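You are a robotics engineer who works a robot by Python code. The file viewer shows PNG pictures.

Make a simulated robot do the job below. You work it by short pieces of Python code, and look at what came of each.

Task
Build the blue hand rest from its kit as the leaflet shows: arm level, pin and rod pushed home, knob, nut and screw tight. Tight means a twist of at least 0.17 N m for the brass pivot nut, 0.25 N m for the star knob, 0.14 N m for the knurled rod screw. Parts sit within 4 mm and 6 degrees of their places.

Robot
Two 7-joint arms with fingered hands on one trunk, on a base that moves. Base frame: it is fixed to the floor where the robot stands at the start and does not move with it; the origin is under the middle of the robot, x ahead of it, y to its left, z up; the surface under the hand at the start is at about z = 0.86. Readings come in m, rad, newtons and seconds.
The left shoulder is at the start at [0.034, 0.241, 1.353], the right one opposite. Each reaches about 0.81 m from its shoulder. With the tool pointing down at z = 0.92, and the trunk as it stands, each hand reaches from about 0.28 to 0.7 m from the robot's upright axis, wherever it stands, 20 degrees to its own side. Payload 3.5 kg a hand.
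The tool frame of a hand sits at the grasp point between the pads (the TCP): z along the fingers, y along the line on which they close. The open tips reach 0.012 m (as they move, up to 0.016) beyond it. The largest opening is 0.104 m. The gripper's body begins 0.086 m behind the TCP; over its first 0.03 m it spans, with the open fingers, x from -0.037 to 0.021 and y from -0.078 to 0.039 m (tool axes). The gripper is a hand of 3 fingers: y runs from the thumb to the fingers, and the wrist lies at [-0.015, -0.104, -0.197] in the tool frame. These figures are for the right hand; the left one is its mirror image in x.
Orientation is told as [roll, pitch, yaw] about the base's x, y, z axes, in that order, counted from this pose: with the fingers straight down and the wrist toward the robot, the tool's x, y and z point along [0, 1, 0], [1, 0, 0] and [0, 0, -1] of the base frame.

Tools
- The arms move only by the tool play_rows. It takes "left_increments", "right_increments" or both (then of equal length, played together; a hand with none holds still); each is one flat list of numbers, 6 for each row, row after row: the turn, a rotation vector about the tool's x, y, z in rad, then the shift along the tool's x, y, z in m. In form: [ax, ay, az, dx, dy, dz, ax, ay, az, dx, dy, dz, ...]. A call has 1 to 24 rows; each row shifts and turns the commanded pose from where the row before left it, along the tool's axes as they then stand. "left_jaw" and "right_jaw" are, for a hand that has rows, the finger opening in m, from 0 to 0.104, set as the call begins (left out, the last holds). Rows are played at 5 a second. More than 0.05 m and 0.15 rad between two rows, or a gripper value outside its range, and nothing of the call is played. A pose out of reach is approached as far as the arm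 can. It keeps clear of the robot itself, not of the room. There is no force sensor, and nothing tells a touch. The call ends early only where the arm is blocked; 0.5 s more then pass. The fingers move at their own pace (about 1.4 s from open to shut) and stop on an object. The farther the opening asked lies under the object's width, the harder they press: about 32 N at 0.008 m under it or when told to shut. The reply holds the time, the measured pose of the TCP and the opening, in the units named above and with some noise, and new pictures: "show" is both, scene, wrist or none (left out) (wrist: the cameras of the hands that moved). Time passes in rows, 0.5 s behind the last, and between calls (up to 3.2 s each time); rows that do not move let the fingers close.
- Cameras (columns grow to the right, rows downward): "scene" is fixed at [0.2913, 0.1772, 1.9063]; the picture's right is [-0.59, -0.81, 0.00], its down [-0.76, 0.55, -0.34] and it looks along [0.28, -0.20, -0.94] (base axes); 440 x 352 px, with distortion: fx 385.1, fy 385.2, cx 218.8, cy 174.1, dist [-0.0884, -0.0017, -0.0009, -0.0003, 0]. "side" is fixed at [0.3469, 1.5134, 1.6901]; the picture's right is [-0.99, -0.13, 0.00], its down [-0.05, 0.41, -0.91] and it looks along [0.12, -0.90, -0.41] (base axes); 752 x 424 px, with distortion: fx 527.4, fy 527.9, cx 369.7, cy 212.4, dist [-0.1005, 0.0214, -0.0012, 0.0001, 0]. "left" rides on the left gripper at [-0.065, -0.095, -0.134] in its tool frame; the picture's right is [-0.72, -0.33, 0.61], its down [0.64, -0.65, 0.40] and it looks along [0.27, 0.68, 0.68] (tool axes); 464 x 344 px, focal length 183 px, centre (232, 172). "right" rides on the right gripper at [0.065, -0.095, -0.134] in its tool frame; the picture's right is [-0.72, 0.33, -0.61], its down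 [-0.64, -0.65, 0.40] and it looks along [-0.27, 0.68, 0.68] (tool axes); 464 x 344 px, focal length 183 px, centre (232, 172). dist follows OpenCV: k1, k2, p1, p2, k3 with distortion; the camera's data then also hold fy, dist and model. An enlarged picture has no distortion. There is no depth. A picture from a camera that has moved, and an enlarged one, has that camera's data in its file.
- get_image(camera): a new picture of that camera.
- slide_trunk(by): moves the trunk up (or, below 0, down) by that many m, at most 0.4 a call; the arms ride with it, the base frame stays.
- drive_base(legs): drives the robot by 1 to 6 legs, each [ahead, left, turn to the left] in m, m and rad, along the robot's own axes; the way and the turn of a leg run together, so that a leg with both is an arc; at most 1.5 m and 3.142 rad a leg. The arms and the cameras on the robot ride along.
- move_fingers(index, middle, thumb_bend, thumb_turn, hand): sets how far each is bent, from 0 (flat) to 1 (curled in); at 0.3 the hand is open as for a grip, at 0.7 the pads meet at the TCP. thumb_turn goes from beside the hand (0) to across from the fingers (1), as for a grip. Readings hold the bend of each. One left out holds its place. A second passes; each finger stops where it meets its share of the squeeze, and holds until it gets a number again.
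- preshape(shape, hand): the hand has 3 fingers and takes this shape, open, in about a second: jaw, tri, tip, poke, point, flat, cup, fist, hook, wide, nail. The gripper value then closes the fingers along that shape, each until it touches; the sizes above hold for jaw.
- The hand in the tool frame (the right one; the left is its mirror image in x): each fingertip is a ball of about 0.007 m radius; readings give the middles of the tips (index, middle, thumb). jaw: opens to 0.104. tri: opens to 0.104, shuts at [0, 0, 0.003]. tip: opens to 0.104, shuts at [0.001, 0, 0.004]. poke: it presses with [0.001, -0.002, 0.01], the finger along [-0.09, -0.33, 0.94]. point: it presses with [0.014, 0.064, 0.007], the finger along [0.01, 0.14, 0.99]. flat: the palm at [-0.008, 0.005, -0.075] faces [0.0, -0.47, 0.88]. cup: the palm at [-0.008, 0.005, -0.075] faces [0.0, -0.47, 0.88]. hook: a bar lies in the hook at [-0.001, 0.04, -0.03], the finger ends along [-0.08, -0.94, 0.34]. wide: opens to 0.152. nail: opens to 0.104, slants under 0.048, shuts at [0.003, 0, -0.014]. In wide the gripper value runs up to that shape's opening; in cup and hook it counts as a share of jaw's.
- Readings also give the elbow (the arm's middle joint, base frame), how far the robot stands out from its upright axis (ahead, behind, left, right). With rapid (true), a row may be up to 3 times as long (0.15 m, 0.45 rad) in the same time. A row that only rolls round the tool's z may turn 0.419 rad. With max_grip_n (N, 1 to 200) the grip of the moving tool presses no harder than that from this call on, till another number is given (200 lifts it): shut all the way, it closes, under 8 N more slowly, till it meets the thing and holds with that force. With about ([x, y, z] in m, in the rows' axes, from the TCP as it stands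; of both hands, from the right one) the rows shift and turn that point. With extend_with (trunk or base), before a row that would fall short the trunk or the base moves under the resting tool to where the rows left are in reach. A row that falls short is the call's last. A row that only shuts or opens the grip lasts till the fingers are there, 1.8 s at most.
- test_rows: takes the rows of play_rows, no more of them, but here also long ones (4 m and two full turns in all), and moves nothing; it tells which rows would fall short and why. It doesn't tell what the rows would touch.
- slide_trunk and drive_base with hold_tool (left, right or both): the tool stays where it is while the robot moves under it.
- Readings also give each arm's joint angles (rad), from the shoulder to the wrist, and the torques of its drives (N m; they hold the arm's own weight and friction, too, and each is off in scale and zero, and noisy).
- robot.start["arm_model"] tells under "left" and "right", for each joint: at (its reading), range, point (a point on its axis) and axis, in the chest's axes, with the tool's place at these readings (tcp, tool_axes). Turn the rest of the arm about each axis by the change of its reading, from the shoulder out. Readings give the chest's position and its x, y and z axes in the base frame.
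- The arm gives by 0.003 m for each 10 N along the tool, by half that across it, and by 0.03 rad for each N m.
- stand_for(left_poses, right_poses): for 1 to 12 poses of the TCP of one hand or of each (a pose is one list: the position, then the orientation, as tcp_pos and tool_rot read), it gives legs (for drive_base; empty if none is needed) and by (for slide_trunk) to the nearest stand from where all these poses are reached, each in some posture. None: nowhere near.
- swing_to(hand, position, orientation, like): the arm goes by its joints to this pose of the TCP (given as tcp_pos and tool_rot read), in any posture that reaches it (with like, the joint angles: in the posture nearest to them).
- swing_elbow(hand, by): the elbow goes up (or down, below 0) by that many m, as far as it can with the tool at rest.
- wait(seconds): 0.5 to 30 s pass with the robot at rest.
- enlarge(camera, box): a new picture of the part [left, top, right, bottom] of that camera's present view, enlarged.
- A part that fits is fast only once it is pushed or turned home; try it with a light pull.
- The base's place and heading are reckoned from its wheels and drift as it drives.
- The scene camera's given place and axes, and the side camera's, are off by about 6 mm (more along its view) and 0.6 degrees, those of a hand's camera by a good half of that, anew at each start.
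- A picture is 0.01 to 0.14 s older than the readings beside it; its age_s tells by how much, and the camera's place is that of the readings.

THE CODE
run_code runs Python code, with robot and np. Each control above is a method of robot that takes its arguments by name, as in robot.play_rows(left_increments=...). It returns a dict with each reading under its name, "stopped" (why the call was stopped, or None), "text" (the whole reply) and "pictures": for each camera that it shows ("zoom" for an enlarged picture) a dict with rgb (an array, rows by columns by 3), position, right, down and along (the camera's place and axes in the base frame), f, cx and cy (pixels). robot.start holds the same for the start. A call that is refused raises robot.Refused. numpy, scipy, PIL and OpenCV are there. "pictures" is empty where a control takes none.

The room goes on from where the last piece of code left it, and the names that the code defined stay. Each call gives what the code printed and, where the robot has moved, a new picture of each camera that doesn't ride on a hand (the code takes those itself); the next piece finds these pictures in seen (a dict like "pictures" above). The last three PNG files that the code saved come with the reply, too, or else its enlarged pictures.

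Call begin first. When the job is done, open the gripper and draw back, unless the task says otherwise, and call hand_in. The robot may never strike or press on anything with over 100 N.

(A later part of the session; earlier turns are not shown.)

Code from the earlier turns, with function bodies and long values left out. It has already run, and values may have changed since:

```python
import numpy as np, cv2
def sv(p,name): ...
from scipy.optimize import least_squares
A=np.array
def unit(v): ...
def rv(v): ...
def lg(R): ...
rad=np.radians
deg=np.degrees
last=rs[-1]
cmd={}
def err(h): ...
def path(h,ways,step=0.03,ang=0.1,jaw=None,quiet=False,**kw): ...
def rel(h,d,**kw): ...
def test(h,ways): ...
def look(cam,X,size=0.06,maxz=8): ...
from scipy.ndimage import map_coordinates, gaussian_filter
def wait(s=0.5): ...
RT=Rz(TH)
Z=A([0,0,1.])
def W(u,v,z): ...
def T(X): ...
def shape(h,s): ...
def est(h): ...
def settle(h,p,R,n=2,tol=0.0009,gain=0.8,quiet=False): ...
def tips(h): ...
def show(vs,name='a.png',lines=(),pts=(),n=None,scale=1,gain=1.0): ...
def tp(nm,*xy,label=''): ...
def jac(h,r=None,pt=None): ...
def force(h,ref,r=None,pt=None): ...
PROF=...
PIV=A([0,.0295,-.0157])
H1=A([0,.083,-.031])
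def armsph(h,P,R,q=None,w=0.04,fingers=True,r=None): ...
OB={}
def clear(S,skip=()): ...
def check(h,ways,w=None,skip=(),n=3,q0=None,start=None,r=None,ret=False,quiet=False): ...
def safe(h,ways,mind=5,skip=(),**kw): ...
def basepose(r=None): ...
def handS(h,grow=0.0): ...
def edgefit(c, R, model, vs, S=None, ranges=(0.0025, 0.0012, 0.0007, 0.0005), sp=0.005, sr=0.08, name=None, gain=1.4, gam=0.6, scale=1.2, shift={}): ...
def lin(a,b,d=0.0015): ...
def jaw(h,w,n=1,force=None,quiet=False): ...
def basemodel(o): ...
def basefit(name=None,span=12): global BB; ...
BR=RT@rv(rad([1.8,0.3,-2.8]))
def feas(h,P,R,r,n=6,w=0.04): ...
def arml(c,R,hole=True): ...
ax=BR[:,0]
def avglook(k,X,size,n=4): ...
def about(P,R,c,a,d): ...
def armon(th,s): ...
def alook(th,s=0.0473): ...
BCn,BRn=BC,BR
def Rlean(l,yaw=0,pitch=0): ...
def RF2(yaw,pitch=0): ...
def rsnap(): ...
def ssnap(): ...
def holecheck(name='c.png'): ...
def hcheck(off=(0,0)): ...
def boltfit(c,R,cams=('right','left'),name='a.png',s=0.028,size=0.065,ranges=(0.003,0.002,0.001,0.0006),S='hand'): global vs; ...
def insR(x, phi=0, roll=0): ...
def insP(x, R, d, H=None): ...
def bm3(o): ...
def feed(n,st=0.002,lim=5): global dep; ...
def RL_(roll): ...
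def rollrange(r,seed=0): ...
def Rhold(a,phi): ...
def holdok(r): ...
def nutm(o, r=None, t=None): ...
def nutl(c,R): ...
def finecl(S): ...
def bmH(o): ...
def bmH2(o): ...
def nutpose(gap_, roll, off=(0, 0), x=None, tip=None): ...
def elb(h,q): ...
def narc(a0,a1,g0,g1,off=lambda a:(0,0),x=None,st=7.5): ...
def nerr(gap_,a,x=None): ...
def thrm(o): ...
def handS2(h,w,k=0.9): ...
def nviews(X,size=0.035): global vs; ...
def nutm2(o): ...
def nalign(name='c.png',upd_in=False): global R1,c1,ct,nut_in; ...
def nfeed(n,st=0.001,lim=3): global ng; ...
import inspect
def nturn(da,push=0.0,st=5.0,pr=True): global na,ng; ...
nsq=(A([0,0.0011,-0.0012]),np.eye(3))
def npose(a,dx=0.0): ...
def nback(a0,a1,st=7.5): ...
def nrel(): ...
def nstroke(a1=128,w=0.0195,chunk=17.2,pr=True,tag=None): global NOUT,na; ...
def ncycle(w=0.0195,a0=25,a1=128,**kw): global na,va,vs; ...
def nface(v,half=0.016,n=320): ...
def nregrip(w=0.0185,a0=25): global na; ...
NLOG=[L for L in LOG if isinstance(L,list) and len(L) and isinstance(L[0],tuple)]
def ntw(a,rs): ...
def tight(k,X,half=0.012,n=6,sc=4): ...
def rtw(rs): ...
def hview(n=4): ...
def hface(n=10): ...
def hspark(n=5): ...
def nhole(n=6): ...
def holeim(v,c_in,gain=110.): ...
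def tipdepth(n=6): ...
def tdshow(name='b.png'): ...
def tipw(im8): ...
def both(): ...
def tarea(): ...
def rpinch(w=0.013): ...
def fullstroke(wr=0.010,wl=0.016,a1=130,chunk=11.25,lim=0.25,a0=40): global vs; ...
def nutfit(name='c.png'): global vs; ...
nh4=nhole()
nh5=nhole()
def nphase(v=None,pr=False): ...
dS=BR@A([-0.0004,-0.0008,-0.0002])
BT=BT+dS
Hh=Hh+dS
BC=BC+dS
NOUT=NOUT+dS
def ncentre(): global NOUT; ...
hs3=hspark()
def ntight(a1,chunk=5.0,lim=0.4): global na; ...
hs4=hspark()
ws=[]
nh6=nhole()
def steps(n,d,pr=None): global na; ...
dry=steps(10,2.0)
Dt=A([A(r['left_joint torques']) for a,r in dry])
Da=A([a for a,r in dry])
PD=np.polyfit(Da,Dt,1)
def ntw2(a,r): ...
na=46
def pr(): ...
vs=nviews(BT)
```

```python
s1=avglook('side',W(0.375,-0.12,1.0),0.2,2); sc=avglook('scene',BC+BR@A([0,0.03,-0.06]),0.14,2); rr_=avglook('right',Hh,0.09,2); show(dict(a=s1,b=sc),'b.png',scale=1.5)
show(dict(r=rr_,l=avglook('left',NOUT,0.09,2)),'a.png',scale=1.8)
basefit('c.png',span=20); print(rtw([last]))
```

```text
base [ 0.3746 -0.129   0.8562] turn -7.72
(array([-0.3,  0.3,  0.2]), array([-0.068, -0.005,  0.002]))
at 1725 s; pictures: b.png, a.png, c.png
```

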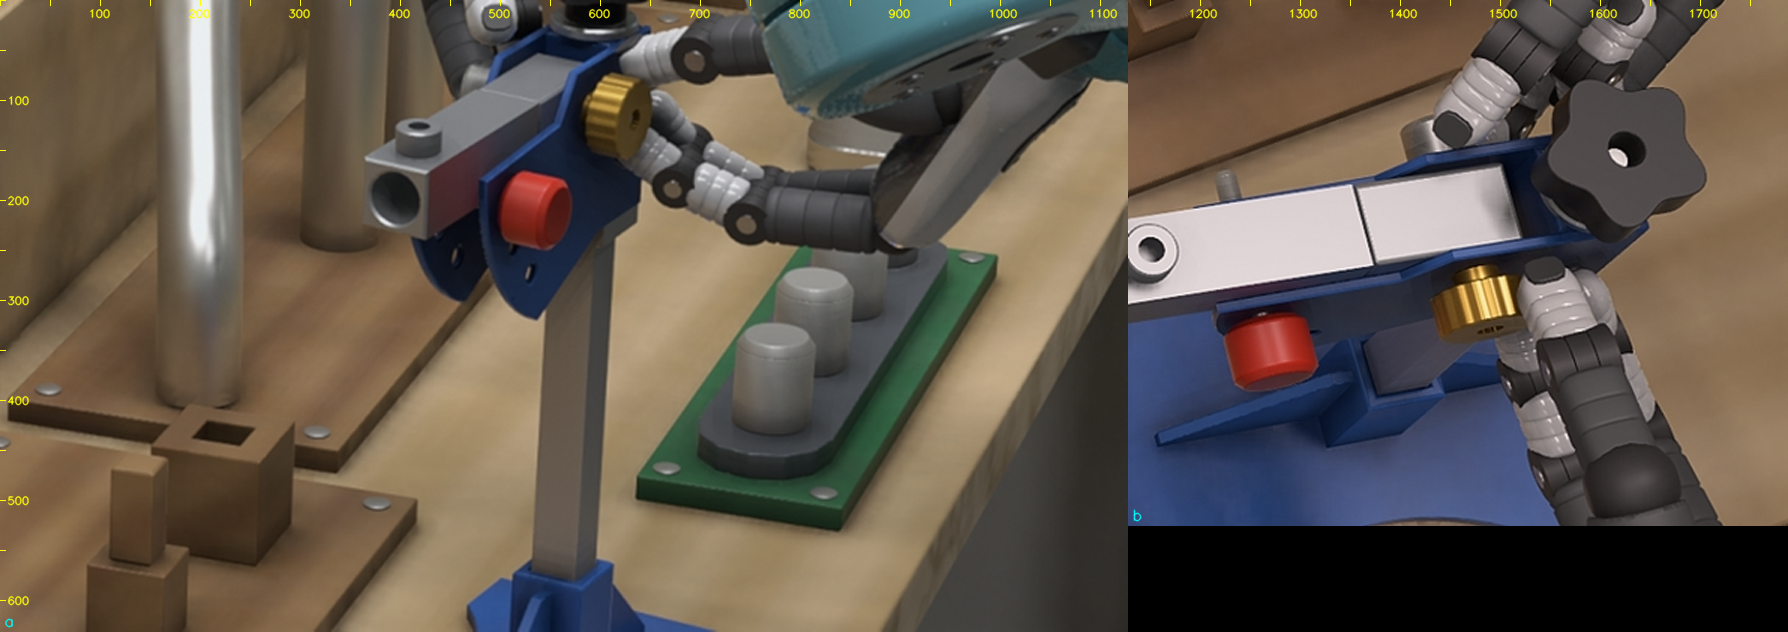

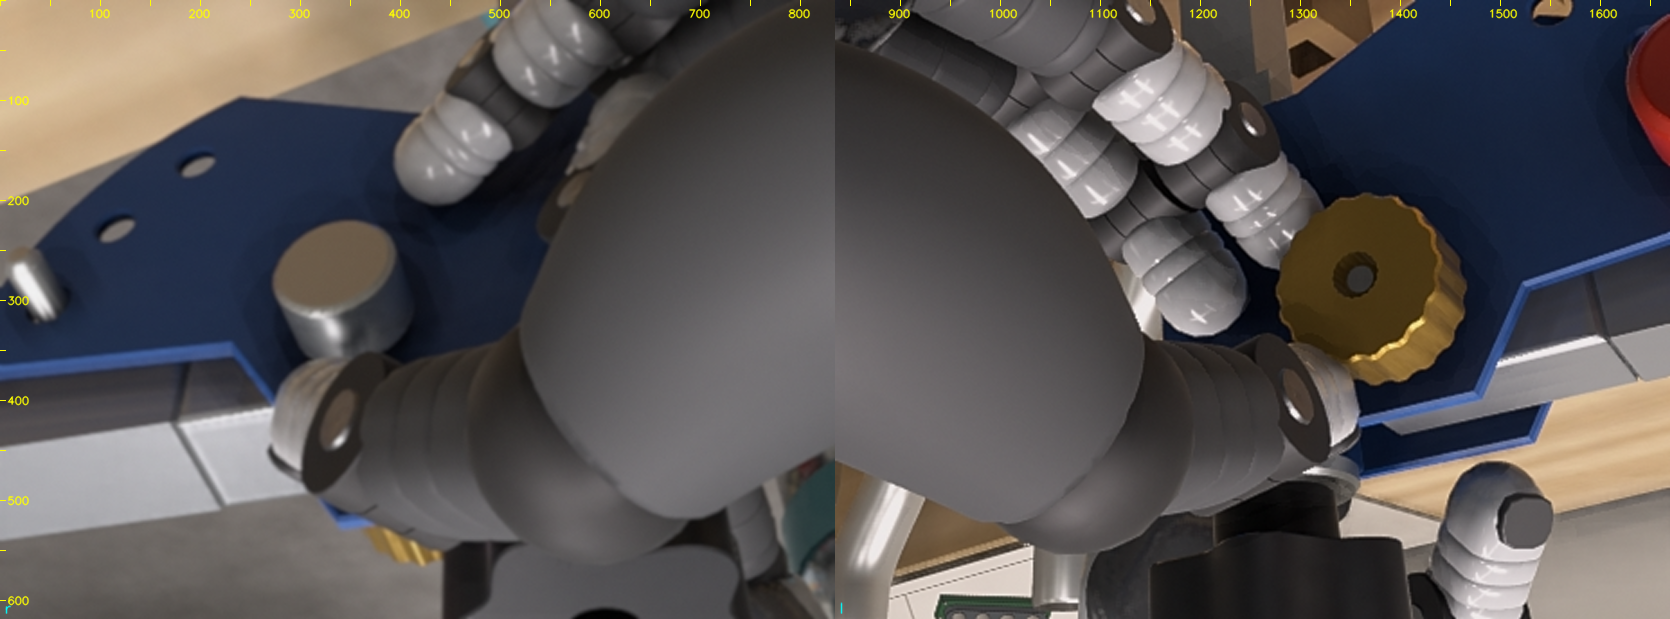

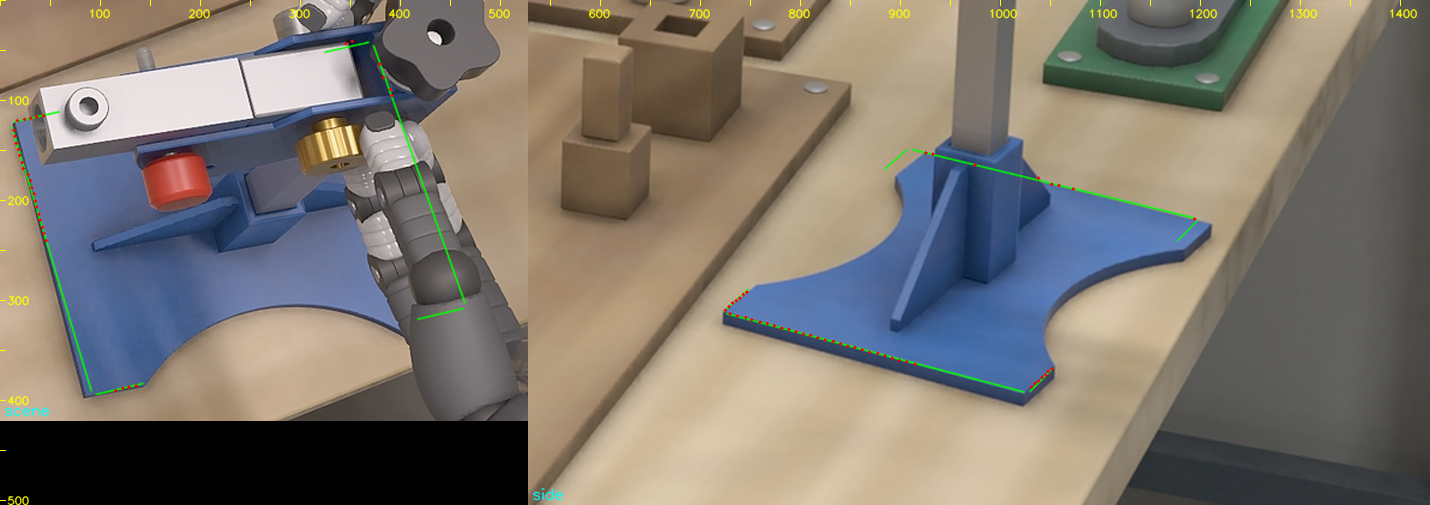

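```python
jaw('left',0.022,n=3,quiet=True)
rel('left',-ax*0.008,step=0.003,quiet=True); rel('left',-ax*0.027,step=0.008)
rel('right',ax*0.012,step=0.004,quiet=True); rel('right',ax*0.012+W(0,0.006,0),step=0.006)
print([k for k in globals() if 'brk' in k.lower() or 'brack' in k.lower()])
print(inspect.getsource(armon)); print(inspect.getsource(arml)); print(PROF.round(4),PIV,H1); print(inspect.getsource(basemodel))
vv={k:avglook(k,BC+BR@A([0,0.045,-0.02]),0.085,2) for k in ('scene','side')}; show(vv,'a.png',scale=1.6)
```

```text
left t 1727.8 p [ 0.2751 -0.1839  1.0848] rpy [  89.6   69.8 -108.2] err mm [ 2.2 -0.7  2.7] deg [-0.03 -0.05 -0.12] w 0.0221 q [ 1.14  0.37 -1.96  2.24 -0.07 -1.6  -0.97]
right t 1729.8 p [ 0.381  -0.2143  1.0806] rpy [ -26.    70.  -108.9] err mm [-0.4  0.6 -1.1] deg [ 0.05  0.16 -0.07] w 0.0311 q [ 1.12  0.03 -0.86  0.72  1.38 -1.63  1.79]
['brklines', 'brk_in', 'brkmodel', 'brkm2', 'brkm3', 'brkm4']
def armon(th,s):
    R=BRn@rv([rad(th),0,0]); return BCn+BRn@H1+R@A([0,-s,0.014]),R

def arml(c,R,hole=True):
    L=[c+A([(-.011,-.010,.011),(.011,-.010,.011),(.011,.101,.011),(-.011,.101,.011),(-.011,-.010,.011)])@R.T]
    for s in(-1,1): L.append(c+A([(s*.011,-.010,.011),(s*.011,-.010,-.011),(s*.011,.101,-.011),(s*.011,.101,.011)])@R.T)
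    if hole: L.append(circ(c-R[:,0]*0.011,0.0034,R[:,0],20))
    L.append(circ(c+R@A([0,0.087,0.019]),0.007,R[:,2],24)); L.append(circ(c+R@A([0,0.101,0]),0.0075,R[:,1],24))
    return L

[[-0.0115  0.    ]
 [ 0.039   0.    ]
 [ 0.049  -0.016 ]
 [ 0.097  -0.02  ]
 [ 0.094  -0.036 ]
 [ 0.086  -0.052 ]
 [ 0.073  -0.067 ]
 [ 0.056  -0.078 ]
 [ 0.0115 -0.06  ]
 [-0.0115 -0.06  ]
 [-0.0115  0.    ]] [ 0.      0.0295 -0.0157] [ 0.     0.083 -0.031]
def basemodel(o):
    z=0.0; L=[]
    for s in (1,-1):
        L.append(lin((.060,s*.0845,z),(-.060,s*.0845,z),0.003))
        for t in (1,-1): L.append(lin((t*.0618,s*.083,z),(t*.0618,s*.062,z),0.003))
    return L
at 1730 s; pictures: scene, side, a.png
```

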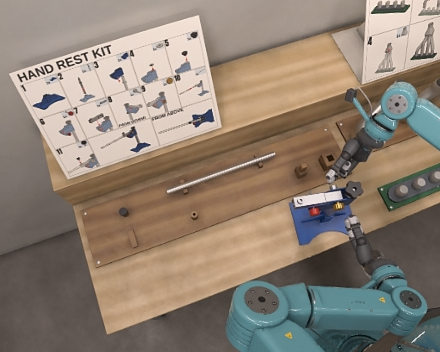

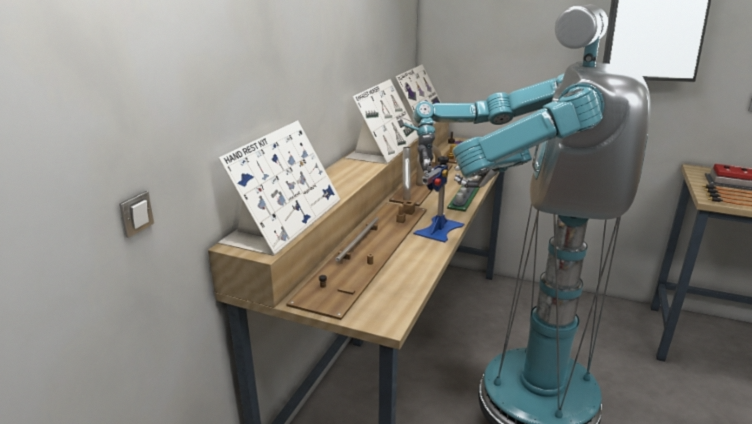

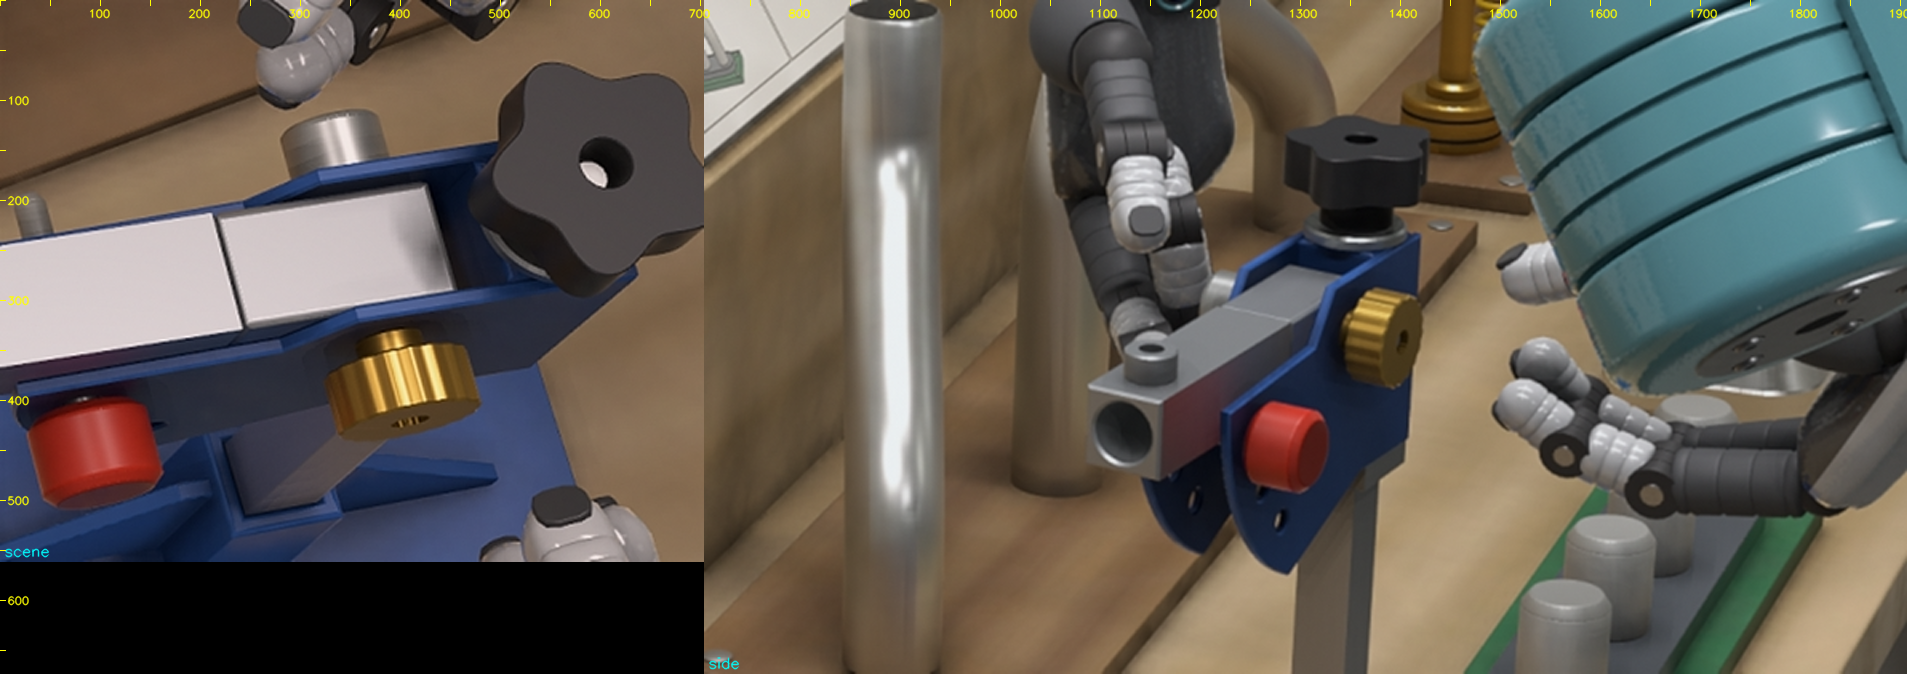

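```python
X_=BC+BR@A([0,0.045,-0.02]); a0={k:avglook(k,X_,0.085,3) for k in ('scene','side')}; wait(8); a1={k:avglook(k,X_,0.085,3) for k in ('scene','side')}
ims=[np.clip(np.abs(a0[k]['rgb'].astype(int)-a1[k]['rgb'])*6,0,255).astype(np.uint8) for k in a0]; H_=max(i.shape[0] for i in ims)
sv(np.concatenate([np.pad(i,((0,H_-i.shape[0]),(0,0),(0,0))) for i in ims],1),'d.png')
p1=tp('a',(355,318),(1326,290),label='front plate top corner'); p2=tp('a',(17,390),(1224,412),label='front nose'); p3=tp('a',(408,421),(1403,342),label='nut centre'); p4=tp('a',(637,272),(1420,238),label='front back corner')
```

```text
front plate top corner [ 0.367  -0.0848  1.0948] [0.93, 0.93]
front nose [ 0.3784 -0.0285  1.0781] [0.29, 0.29]
nut centre [ 0.3477 -0.0909  1.0809] [0.04, 0.04]
front back corner [ 0.356  -0.1361  1.0946] [0.08, 0.08]
at 1738 s; pictures: scene, side, d.png
```

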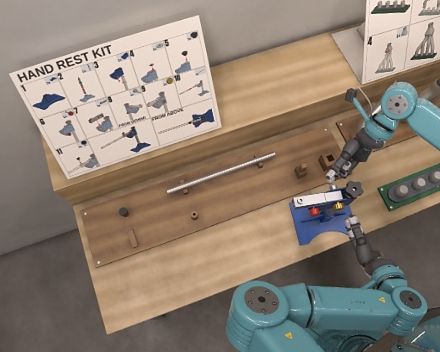

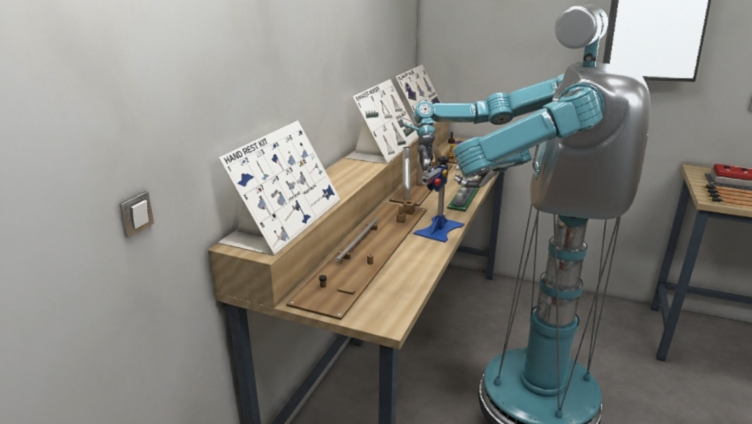

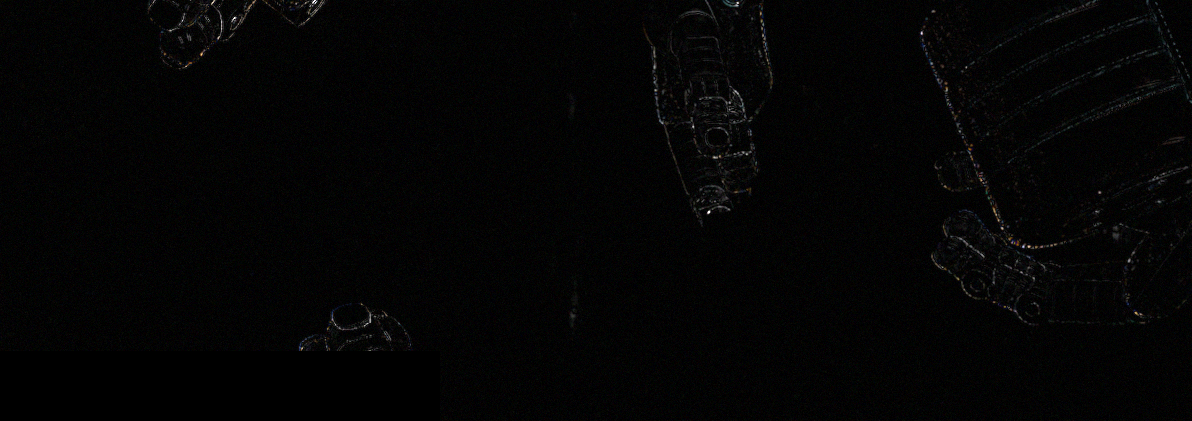

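```python
BC_old,BR_old=BC.copy(),BR.copy()
rH=BR.T@(Hh-BC); rN=BR.T@(NOUT-BC); rT=BR.T@(BT-BC); print((rH*1000).round(1),(rN*1000).round(1))
def asmmodel(o):
    L=[]; s=-1
    for a,b_ in (((.012,0),(.039,0)),((.039,0),(.049,-.016)),((.049,-.016),(.097,-.020))):
        a=A(a);b_=A(b_);d=unit(b_-a)*0.0012; a=a+d;b_=b_-d
        for x in (-.0143,-.0115): L.append(lin((x,*a),(x,*b_),0.003))
        if a[0]<0.048: L.append(lin((.0143,*a),(.0143,*b_),0.003))
    for i in (3,4,5,6): L.append(lin((-.0143,*PROF[i]),(-.0143,*PROF[i+1]),0.003))
    L.append(lin((-.0143,*PROF[7]),(-.0143,.015,-.0614),0.003)); L.append(lin((-.0143,-.0115,-.004),(-.0143,-.0115,-.056),0.003))
    return L
def setasm(c,R):
    global BC,BR,ax,Hh,NOUT,BT,BCn,BRn
    BC,BR=c,R; BCn,BRn=c,R; ax=BR[:,0]; Hh=BC+BR@rH; NOUT=BC+BR@rN; BT=BC+BR@rT
    print('BC',T(BC).round(4),'rot',deg(T(lg(BR@RT.T))).round(2))
def asmfit(c=None,R=None,name='c.png',big=0.003,upd_=True):
    c=BC if c is None else c; R=BR if R is None else R
    vv={k:avglook(k,c+R@A([0,0.045,-0.02]),0.085,2) for k in ('scene','side')}; S=np.r_[handS('right'),handS('left')]
    c,R=edgefit(c,R,asmmodel,vv,S,ranges=(big,0.0015,0.001,0.0006),sp=0.004,sr=A([0.01,0.01,0.05]),name=name,scale=1.6)
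    if upd_: setasm(c,R)
    return c,R
R_=rv(Z*rad(-9.0))@BR; asmfit(W(0.3723,-0.1277,1.095),R_)
print('nut by model',T(NOUT).round(4))
BB=(W(0.372,-0.128,0.8565),rv(Z*rad(-11))@RT); basefit('d.png',span=3)
```

```text
[ 14.5  30.  -14.5] [-31.   29.9 -15. ]
BC [ 0.3705 -0.1265  1.0963] rot [ -0.46  -1.36 -13.45]
nut by model [ 0.3476 -0.0904  1.0804]
base [ 0.3717 -0.1282  0.8562] turn -10.15
at 1738 s; pictures: c.png, d.png
```

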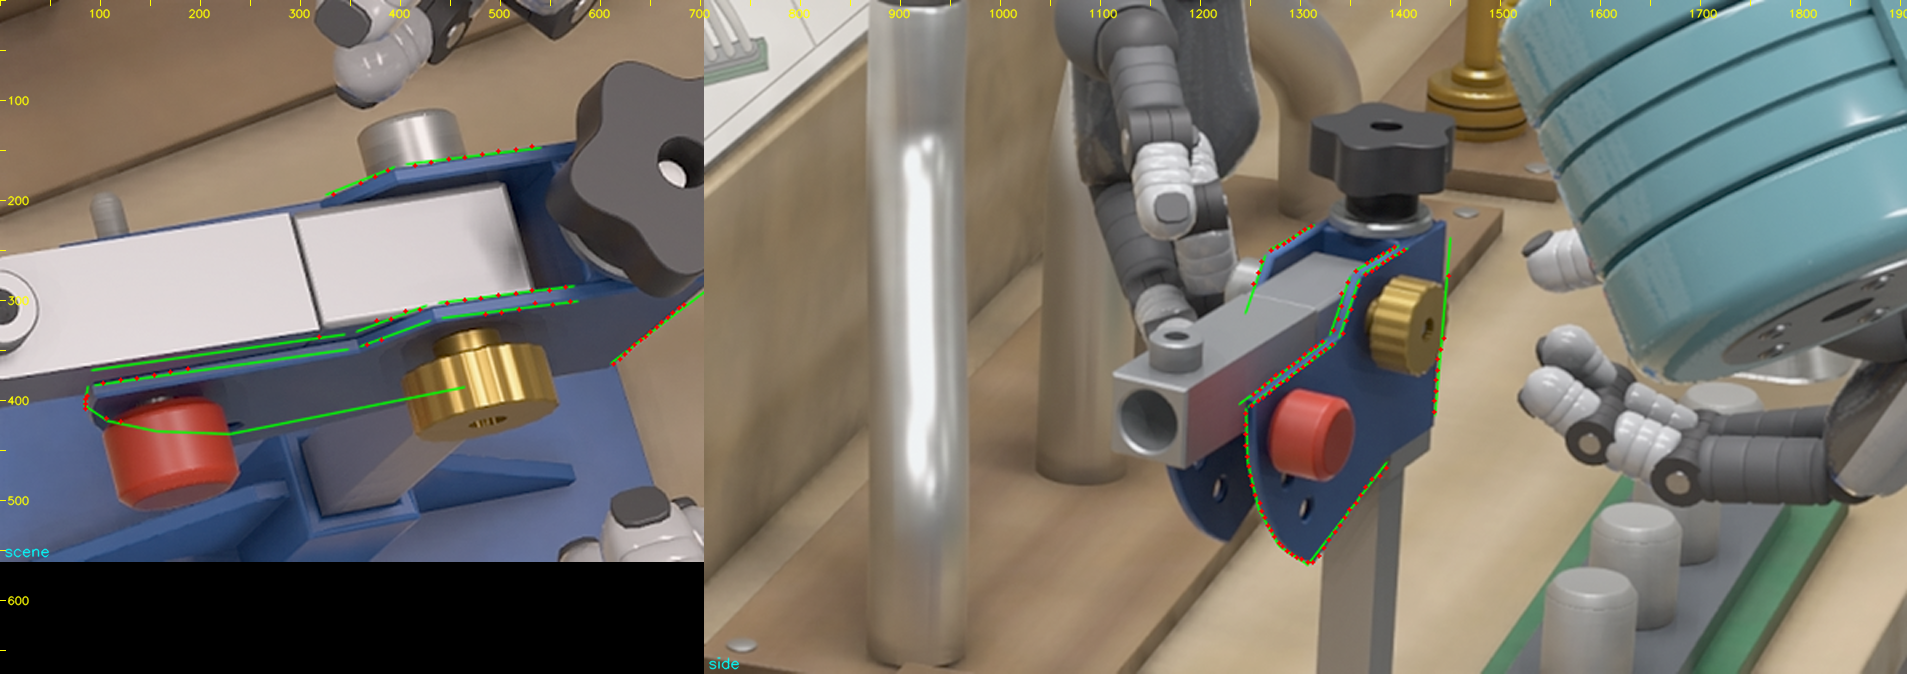

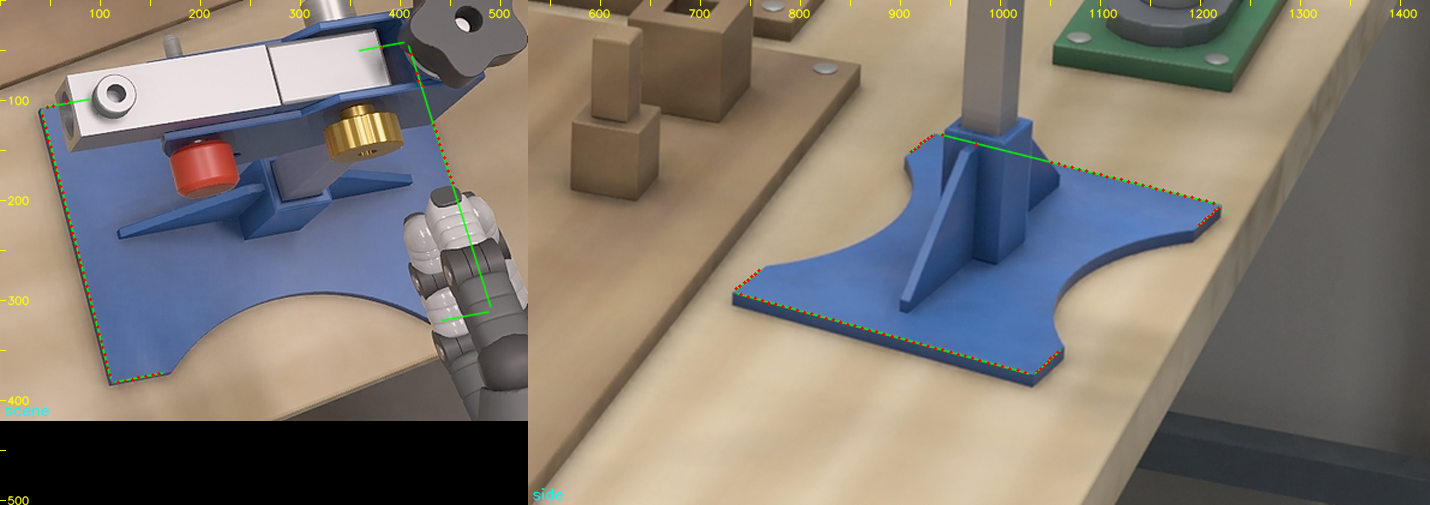

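```python
def asmmodel(o):
    L=[]; top=o[2]>0.7 and abs(o[1])<0.8
    for a,b_ in (((.012,0),(.039,0)),((.039,0),(.049,-.016)),((.049,-.016),(.097,-.020))):
        a=A(a);b_=A(b_);d=unit(b_-a)*0.0012; a=a+d;b_=b_-d
        for x in (-.0143,-.0115):
            if not(top and a[0]>0.04 and x>-.012): L.append(lin((x,*a),(x,*b_),0.003))
        if a[0]<0.03 or (top and a[0]<0.048): L.append(lin((.0143,*a),(.0143,*b_),0.003))
    if not top:
        for i in (3,4,5,6): L.append(lin((-.0143,*PROF[i]),(-.0143,*PROF[i+1]),0.003))
        L.append(lin((-.0143,*PROF[7]),(-.0143,.015,-.0614),0.003))
    L.append(lin((-.0143,-.0115,-.004),(-.0143,-.0115,-.056),0.003))
    for (r_,x0,x1,c_) in ((0.0120,-0.031,-0.0205,rN),(0.0087,0.021,0.0268,rH)):
        p=A([0,c_[1],c_[2]]); d=o-p; n=unit(np.cross([1,0,0],d))
        if top or x0<0:
            for s in (1,-1): L.append(lin(p+s*r_*n+[x0,0,0],p+s*r_*n+[x1,0,0],0.002))
    return L
R_=rv(Z*rad(-9.0))@BR_old; asmfit(W(0.3718,-0.1275,1.095),R_,big=0.0015)
print('nut by model',T(NOUT).round(4))
```

```text
BC [ 0.3709 -0.1261  1.0964] rot [  1.02  -0.69 -11.75]
nut by model [ 0.3468 -0.0903  1.0817]
at 1738 s; pictures: c.png
```

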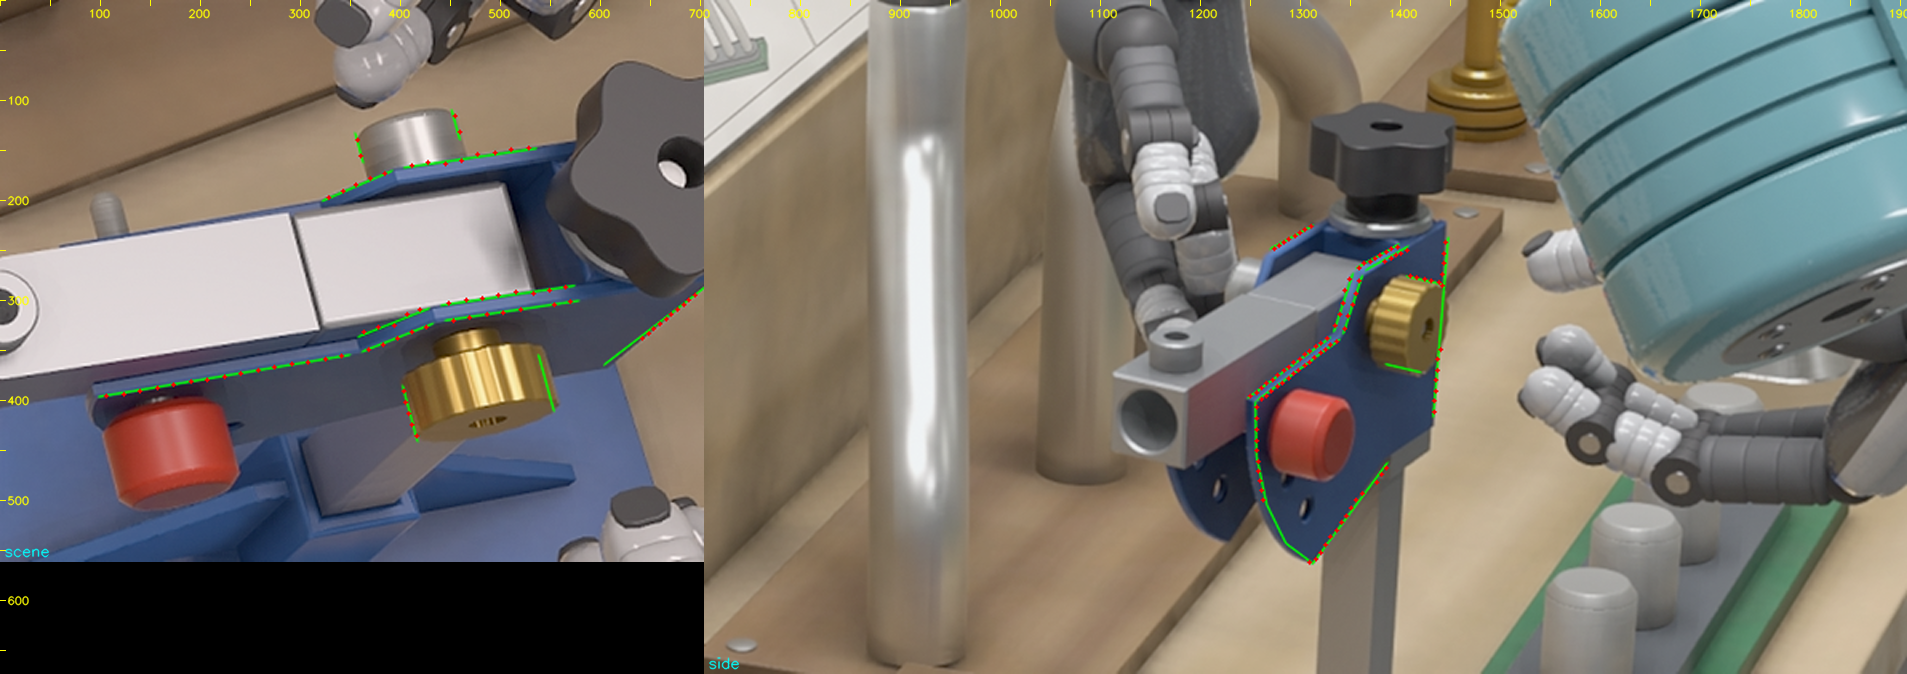

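```python
for k in ('nut','boltlying'): OB.pop(k,None)
def standob():
    def bx(name,c,R,lo,hi):
        P=A([T(c+R@A([x,y,z])) for x in (lo[0],hi[0]) for y in (lo[1],hi[1]) for z in (lo[2],hi[2])]); OB[name]=((P.min(0)+P.max(0))/2,(P.max(0)-P.min(0))/2)
    b,Rb=BB
    bx('base',b,Rb,(-.062,-.0845,-.006),(.062,.0845,0.001)); bx('rib',b,Rb,(-.003,-.065,0),(.003,.065,.045)); bx('socket',b,Rb,(-.0135,-.0135,0),(.0135,.0135,.06))
    bx('post',BC,BR,(-.009,-.009,-.19),(.009,.009,-.06)); OB.pop('posttop',None)
    bx('brk',BC,BR,(-.0145,-.012,-.072),(.0145,.04,0)); bx('nose',BC,BR,(-.0145,.04,-.079),(.0145,.097,-.012))
    bx('knobtop',BC,BR,(-.021,-.021,0),(.021,.021,.030)); bx('pinhead',BC,BR,(-.034,.071,-.043),(-.0145,.095,-.019)); bx('pintip',BC,BR,(.0145,.079,-.035),(.031,.087,-.027))
    bx('armtop',BC,BR,(-.011,.018,-.027),(.011,.10,-.003)); bx('armover',BC,BR,(-.011,.10,-.030),(.011,.131,0.003))
    bx('nuton',BC,BR,(-.031,.018,-.027),(-.0145,.042,-.003)); bx('bolthead',BC,BR,(.0145,.021,-.024),(.028,.039,-.006))
standob()
def postpose(z,pitch,yaw=0):
    t=(z-T(BB[0])[2])/(T(BC)[2]-T(BB[0])[2]); c=BB[0]*(1-t)+BC*t
    R=BR@rv([0,0,rad(yaw)])@rv([-rad(pitch),0,0])@np.stack([[0,0,1],[1,0,0],[0,1,0]],1).astype(float)
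    return c-R[:,2]*0.003,R
print(last['robot x, y, heading'],T(basepose()[0]).round(3))
for z in (0.96,0.98):
    for pitch in (10,20,30):
        P,R=postpose(z,pitch); print(z,pitch,feas('right',P,R,last,w=0.04), clear(armsph('right',P,R,w=0.04),skip=('post',))[:3])
vv=avglook('side',W(0.372,-0.128,0.97),0.09,2); show(dict(s=vv),'a.png',scale=1.5,pts=[postpose(z,0)[0] for z in (0.92,0.96,0.98,1.02)])
```

```text
[-0.1052, -0.1213, -0.258] [-0.073 -0.145  0.   ]
0.96 10 (0.86, [0.5, 0.46, -1.36, 1.33, 1.35, 0.48, 0.85], (41, 'flange', 'green')) [(36, 'fingers', 'socket'), (41, 'flange', 'green'), (45, 'fingers', 'rib')]
0.96 20 (0.74, [0.18, 0.34, -0.79, 1.49, -0.21, -0.06, 1.93], (60, 'palm', 'post')) [(37, 'fingers', 'socket'), (48, 'fingers', 'brk'), (52, 'fingers', 'rib')]
0.96 30 (0.78, [0.23, 0.38, -0.85, 1.61, -0.08, -0.32, 1.76], (53, 'palm', 'brk')) [(37, 'fingers', 'socket'), (40, 'fingers', 'brk'), (52, 'fingers', 'rib')]
0.98 10 (0.89, [0.46, 0.49, -1.28, 1.43, 1.42, 0.41, 0.73], (57, 'flange', 'green')) [(34, 'fingers', 'brk'), (46, 'fingers', 'nose'), (54, 'fingers', 'socket')]
0.98 20 (0.77, [0.19, 0.37, -0.8, 1.57, -0.15, -0.13, 1.89], (57, 'palm', 'brk')) [(31, 'fingers', 'brk'), (46, 'fingers', 'nose'), (57, 'fingers', 'socket')]
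0.98 30 (0.8, [0.23, 0.4, -0.84, 1.68, -0.03, -0.38, 1.72], (49, 'palm', 'brk')) [(26, 'fingers', 'brk'), (46, 'fingers', 'nose'), (49, 'palm', 'brk')]
at 1738 s; pictures: a.png
```

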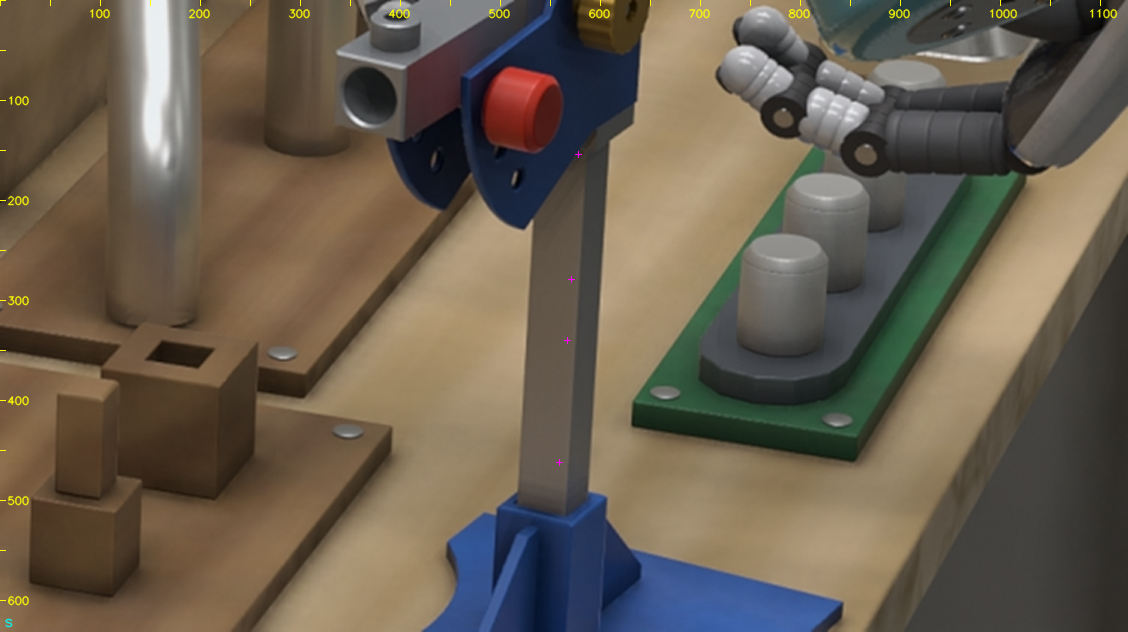

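```python
Pp,Rp=postpose(0.975,5)
P0,Q0=cmd['right']
w1=(P0+W(0.012,-0.06,0.02),Q0); w2=(Pp-Rp[:,2]*0.075+W(0.01,0,0.05),Rp); w3=(Pp-Rp[:,2]*0.05,Rp)
print(test('right',[w1,w2,w3])[:200]); check('right',[w1,w2,w3],w=0.04)
safe('right',[w1],mind=4,step=0.015)
shape('right','jaw'); jaw('right',0.045,n=3)
safe('right',[w2,w3],mind=8,step=0.02,ang=0.1)
```

```text
every row is in reach
right fingertips at the last pose, as now bent (base frame): [[0.327, -0.273, 0.979], [0.28, -0.307, 0.973], [0.285, -0.253, 0.978]]
clear [(13, ('fingers', 'knobtop'), '8/22'), (21, ('fingers', 'armtop'), '1/22'), (21, ('fingers', 'bolthead'), '1/22')] ik err 0.0 q [ 0.24  0.5  -0.95  1.4   0.61  0.37  1.42]
clear [(18, ('fingers', 'bolthead'), '1/4'), (19, ('fingers', 'armtop'), '1/4'), (23, ('fingers', 'knobtop'), '1/4')] ik err 0.0 q [ 1.14  0.15 -0.83  0.77  1.41 -1.72  1.75]
right t 1739.3 p [ 0.3768 -0.275   1.1019] rpy [ -26.    70.1 -108.7] err mm [-0.6  1.1  0.2] deg [0.11 0.14 0.1 ] w 0.0311 q [ 1.14  0.14 -0.82  0.77  1.4  -1.72  1.75]
right jaw w 0.0446 tips [[6.8, 28.6, 4.1], [-10.9, 29.5, 3.1], [0.6, -30.6, 3.3]] [0.53, 0.53, 0.53, 1.0]
right cmd off record by mm [-1.   0.3  0.2] deg [0.02 0.02 0.01]
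clear [(11, ('fingers', 'knobtop'), '4/18'), (23, ('fingers', 'brk'), '4/18'), (38, ('fingers', 'post'), '18/18')] ik err 0.0 q [ 0.24  0.51 -0.96  1.4   0.63  0.37  1.41]
right t 1746.6 p [ 0.3022 -0.2666  0.9797] rpy [ 86.   -0.6 -26.7] err mm [ 0.7 -0.1  1.1] deg [-0.07  0.04  0.14] w 0.0442 q [ 0.25  0.51 -0.97  1.4   0.64  0.37  1.4 ]
at 1747 s; pictures: scene, side
```

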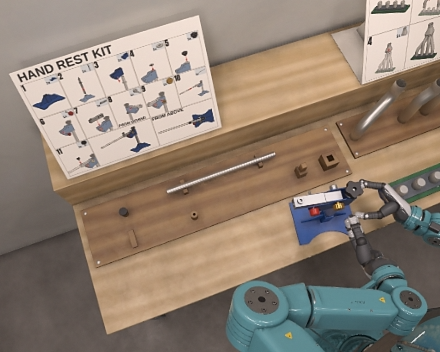

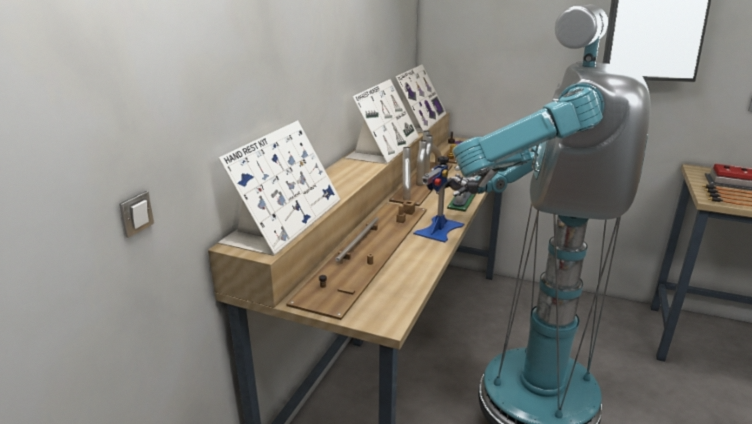

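```python
safe('right',[(Pp,Rp)],mind=4,step=0.012,skip=('post',)); settle('right',Pp,Rp)
pc=Pp+Rp[:,2]*0.003
def postl(): return [lin(BC+BR@A([x,y,-0.17]),BC+BR@A([x,y,-0.075]),0.01) for x in (-.0075,.0075) for y in (-.0075,.0075)]
vv=dict(r=avglook('right',pc,0.06,2),s=avglook('side',pc,0.04,2)); show(vv,'a.png',scale=1.5,lines=postl(),pts=list(tips('right')))
```

```text
clear [(32, ('fingers', 'brk'), '2/3'), (36, ('flange', 'green'), '1/3'), (43, ('fingers', 'socket'), '3/3')] ik err 0.0 q [ 0.27  0.36 -0.96  1.32  0.63  0.34  1.34]
right t 1748.0 p [ 0.325  -0.2225  0.976 ] rpy [ 85.9  -0.6 -26.7] err mm [ 0.9 -0.5  0.8] deg [-0.17  0.09  0.14] w 0.0442 q [ 0.27  0.36 -0.95  1.32  0.63  0.33  1.34]
right at [ 0.3707 -0.1309  0.974 ] off mm [ 0.  -0.8 -1.2] deg [ 0.37 -0.15  0.1 ] q [ 0.28  0.36 -0.96  1.3   0.63  0.35  1.35]
at 1749 s; pictures: scene, side, a.png
```

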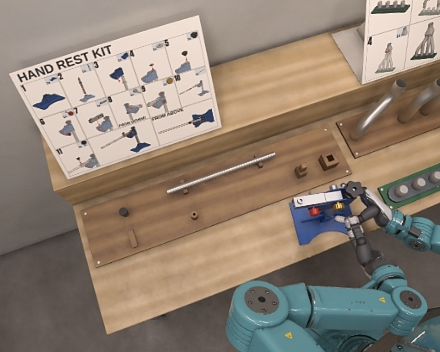

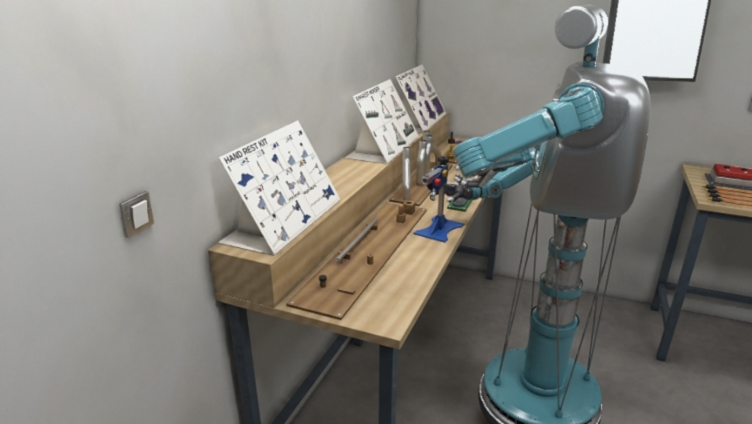

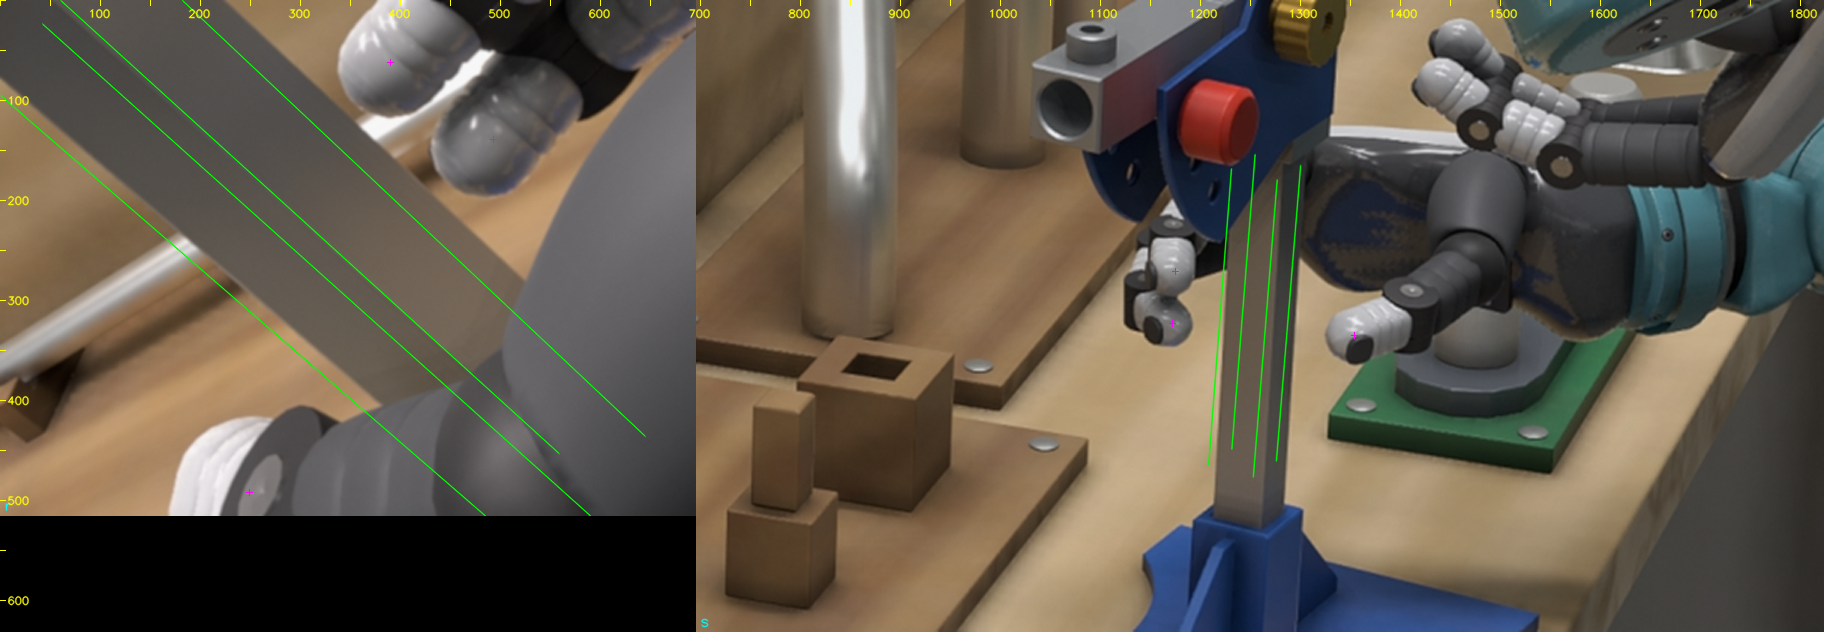

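```python
wait(0.5); r0=last
jaw('right',0.018,n=4,quiet=True); jaw('right',0.0135,n=3); jaw('right',0.009,n=3); wait(0.5); print(force('right',r0).round(1))
basefit(span=2); b0=BB[0].copy()
dT=W(0.3745,-0.1432,0)-b0; dT[2]=0; dpsi=-1.8-deg(lg(BB[1]@RT.T))[2]; print(T(dT).round(4),dpsi)
P0,Q0=cmd['right']; piv=pc.copy()
for t in (0.25,0.5):
    ways=[]
    for s in np.linspace(t-0.25,t,4)[1:]:
        p,R=about(P0,Q0,piv,Z,dpsi*s); ways.append((p+dT*s,R))
    path('right',ways,quiet=True); print(t,force('right',r0).round(1),err('right')[0].round(1),last['right_width'])
BB=(b0+dT*0.5,rv(Z*rad(dpsi*0.5))@BB[1]); basefit('d.png',span=4)
```

```text
right jaw w 0.0156 tips [[5.9, 13.0, 3.9], [-11.2, 13.7, 2.4], [0.5, -13.1, 1.9]] [0.66, 0.65, 0.64, 1.0]
right jaw w 0.0128 tips [[5.9, 13.0, 3.9], [-9.7, 13.0, 3.6], [-0.6, -12.5, 2.0]] [0.66, 0.66, 0.65, 1.0]
right cmd off record by mm [-0.4  0.4  0.3] deg [-0.    0.    0.03]
[0.5 0.4 0.4]
base [ 0.3717 -0.1282  0.8562] turn -10.15
[ 0.0028 -0.015   0.    ] 8.348840553012884
0.25 [-0.1 -4.5  0.5] [0.2 2.  0.4] 0.013
0.5 [ 1.  -7.9 -0.1] [0.4 4.6 0.3] 0.0129
base [ 0.3716 -0.1282  0.8563] turn -10.16
at 1757 s; pictures: scene, side, d.png
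```

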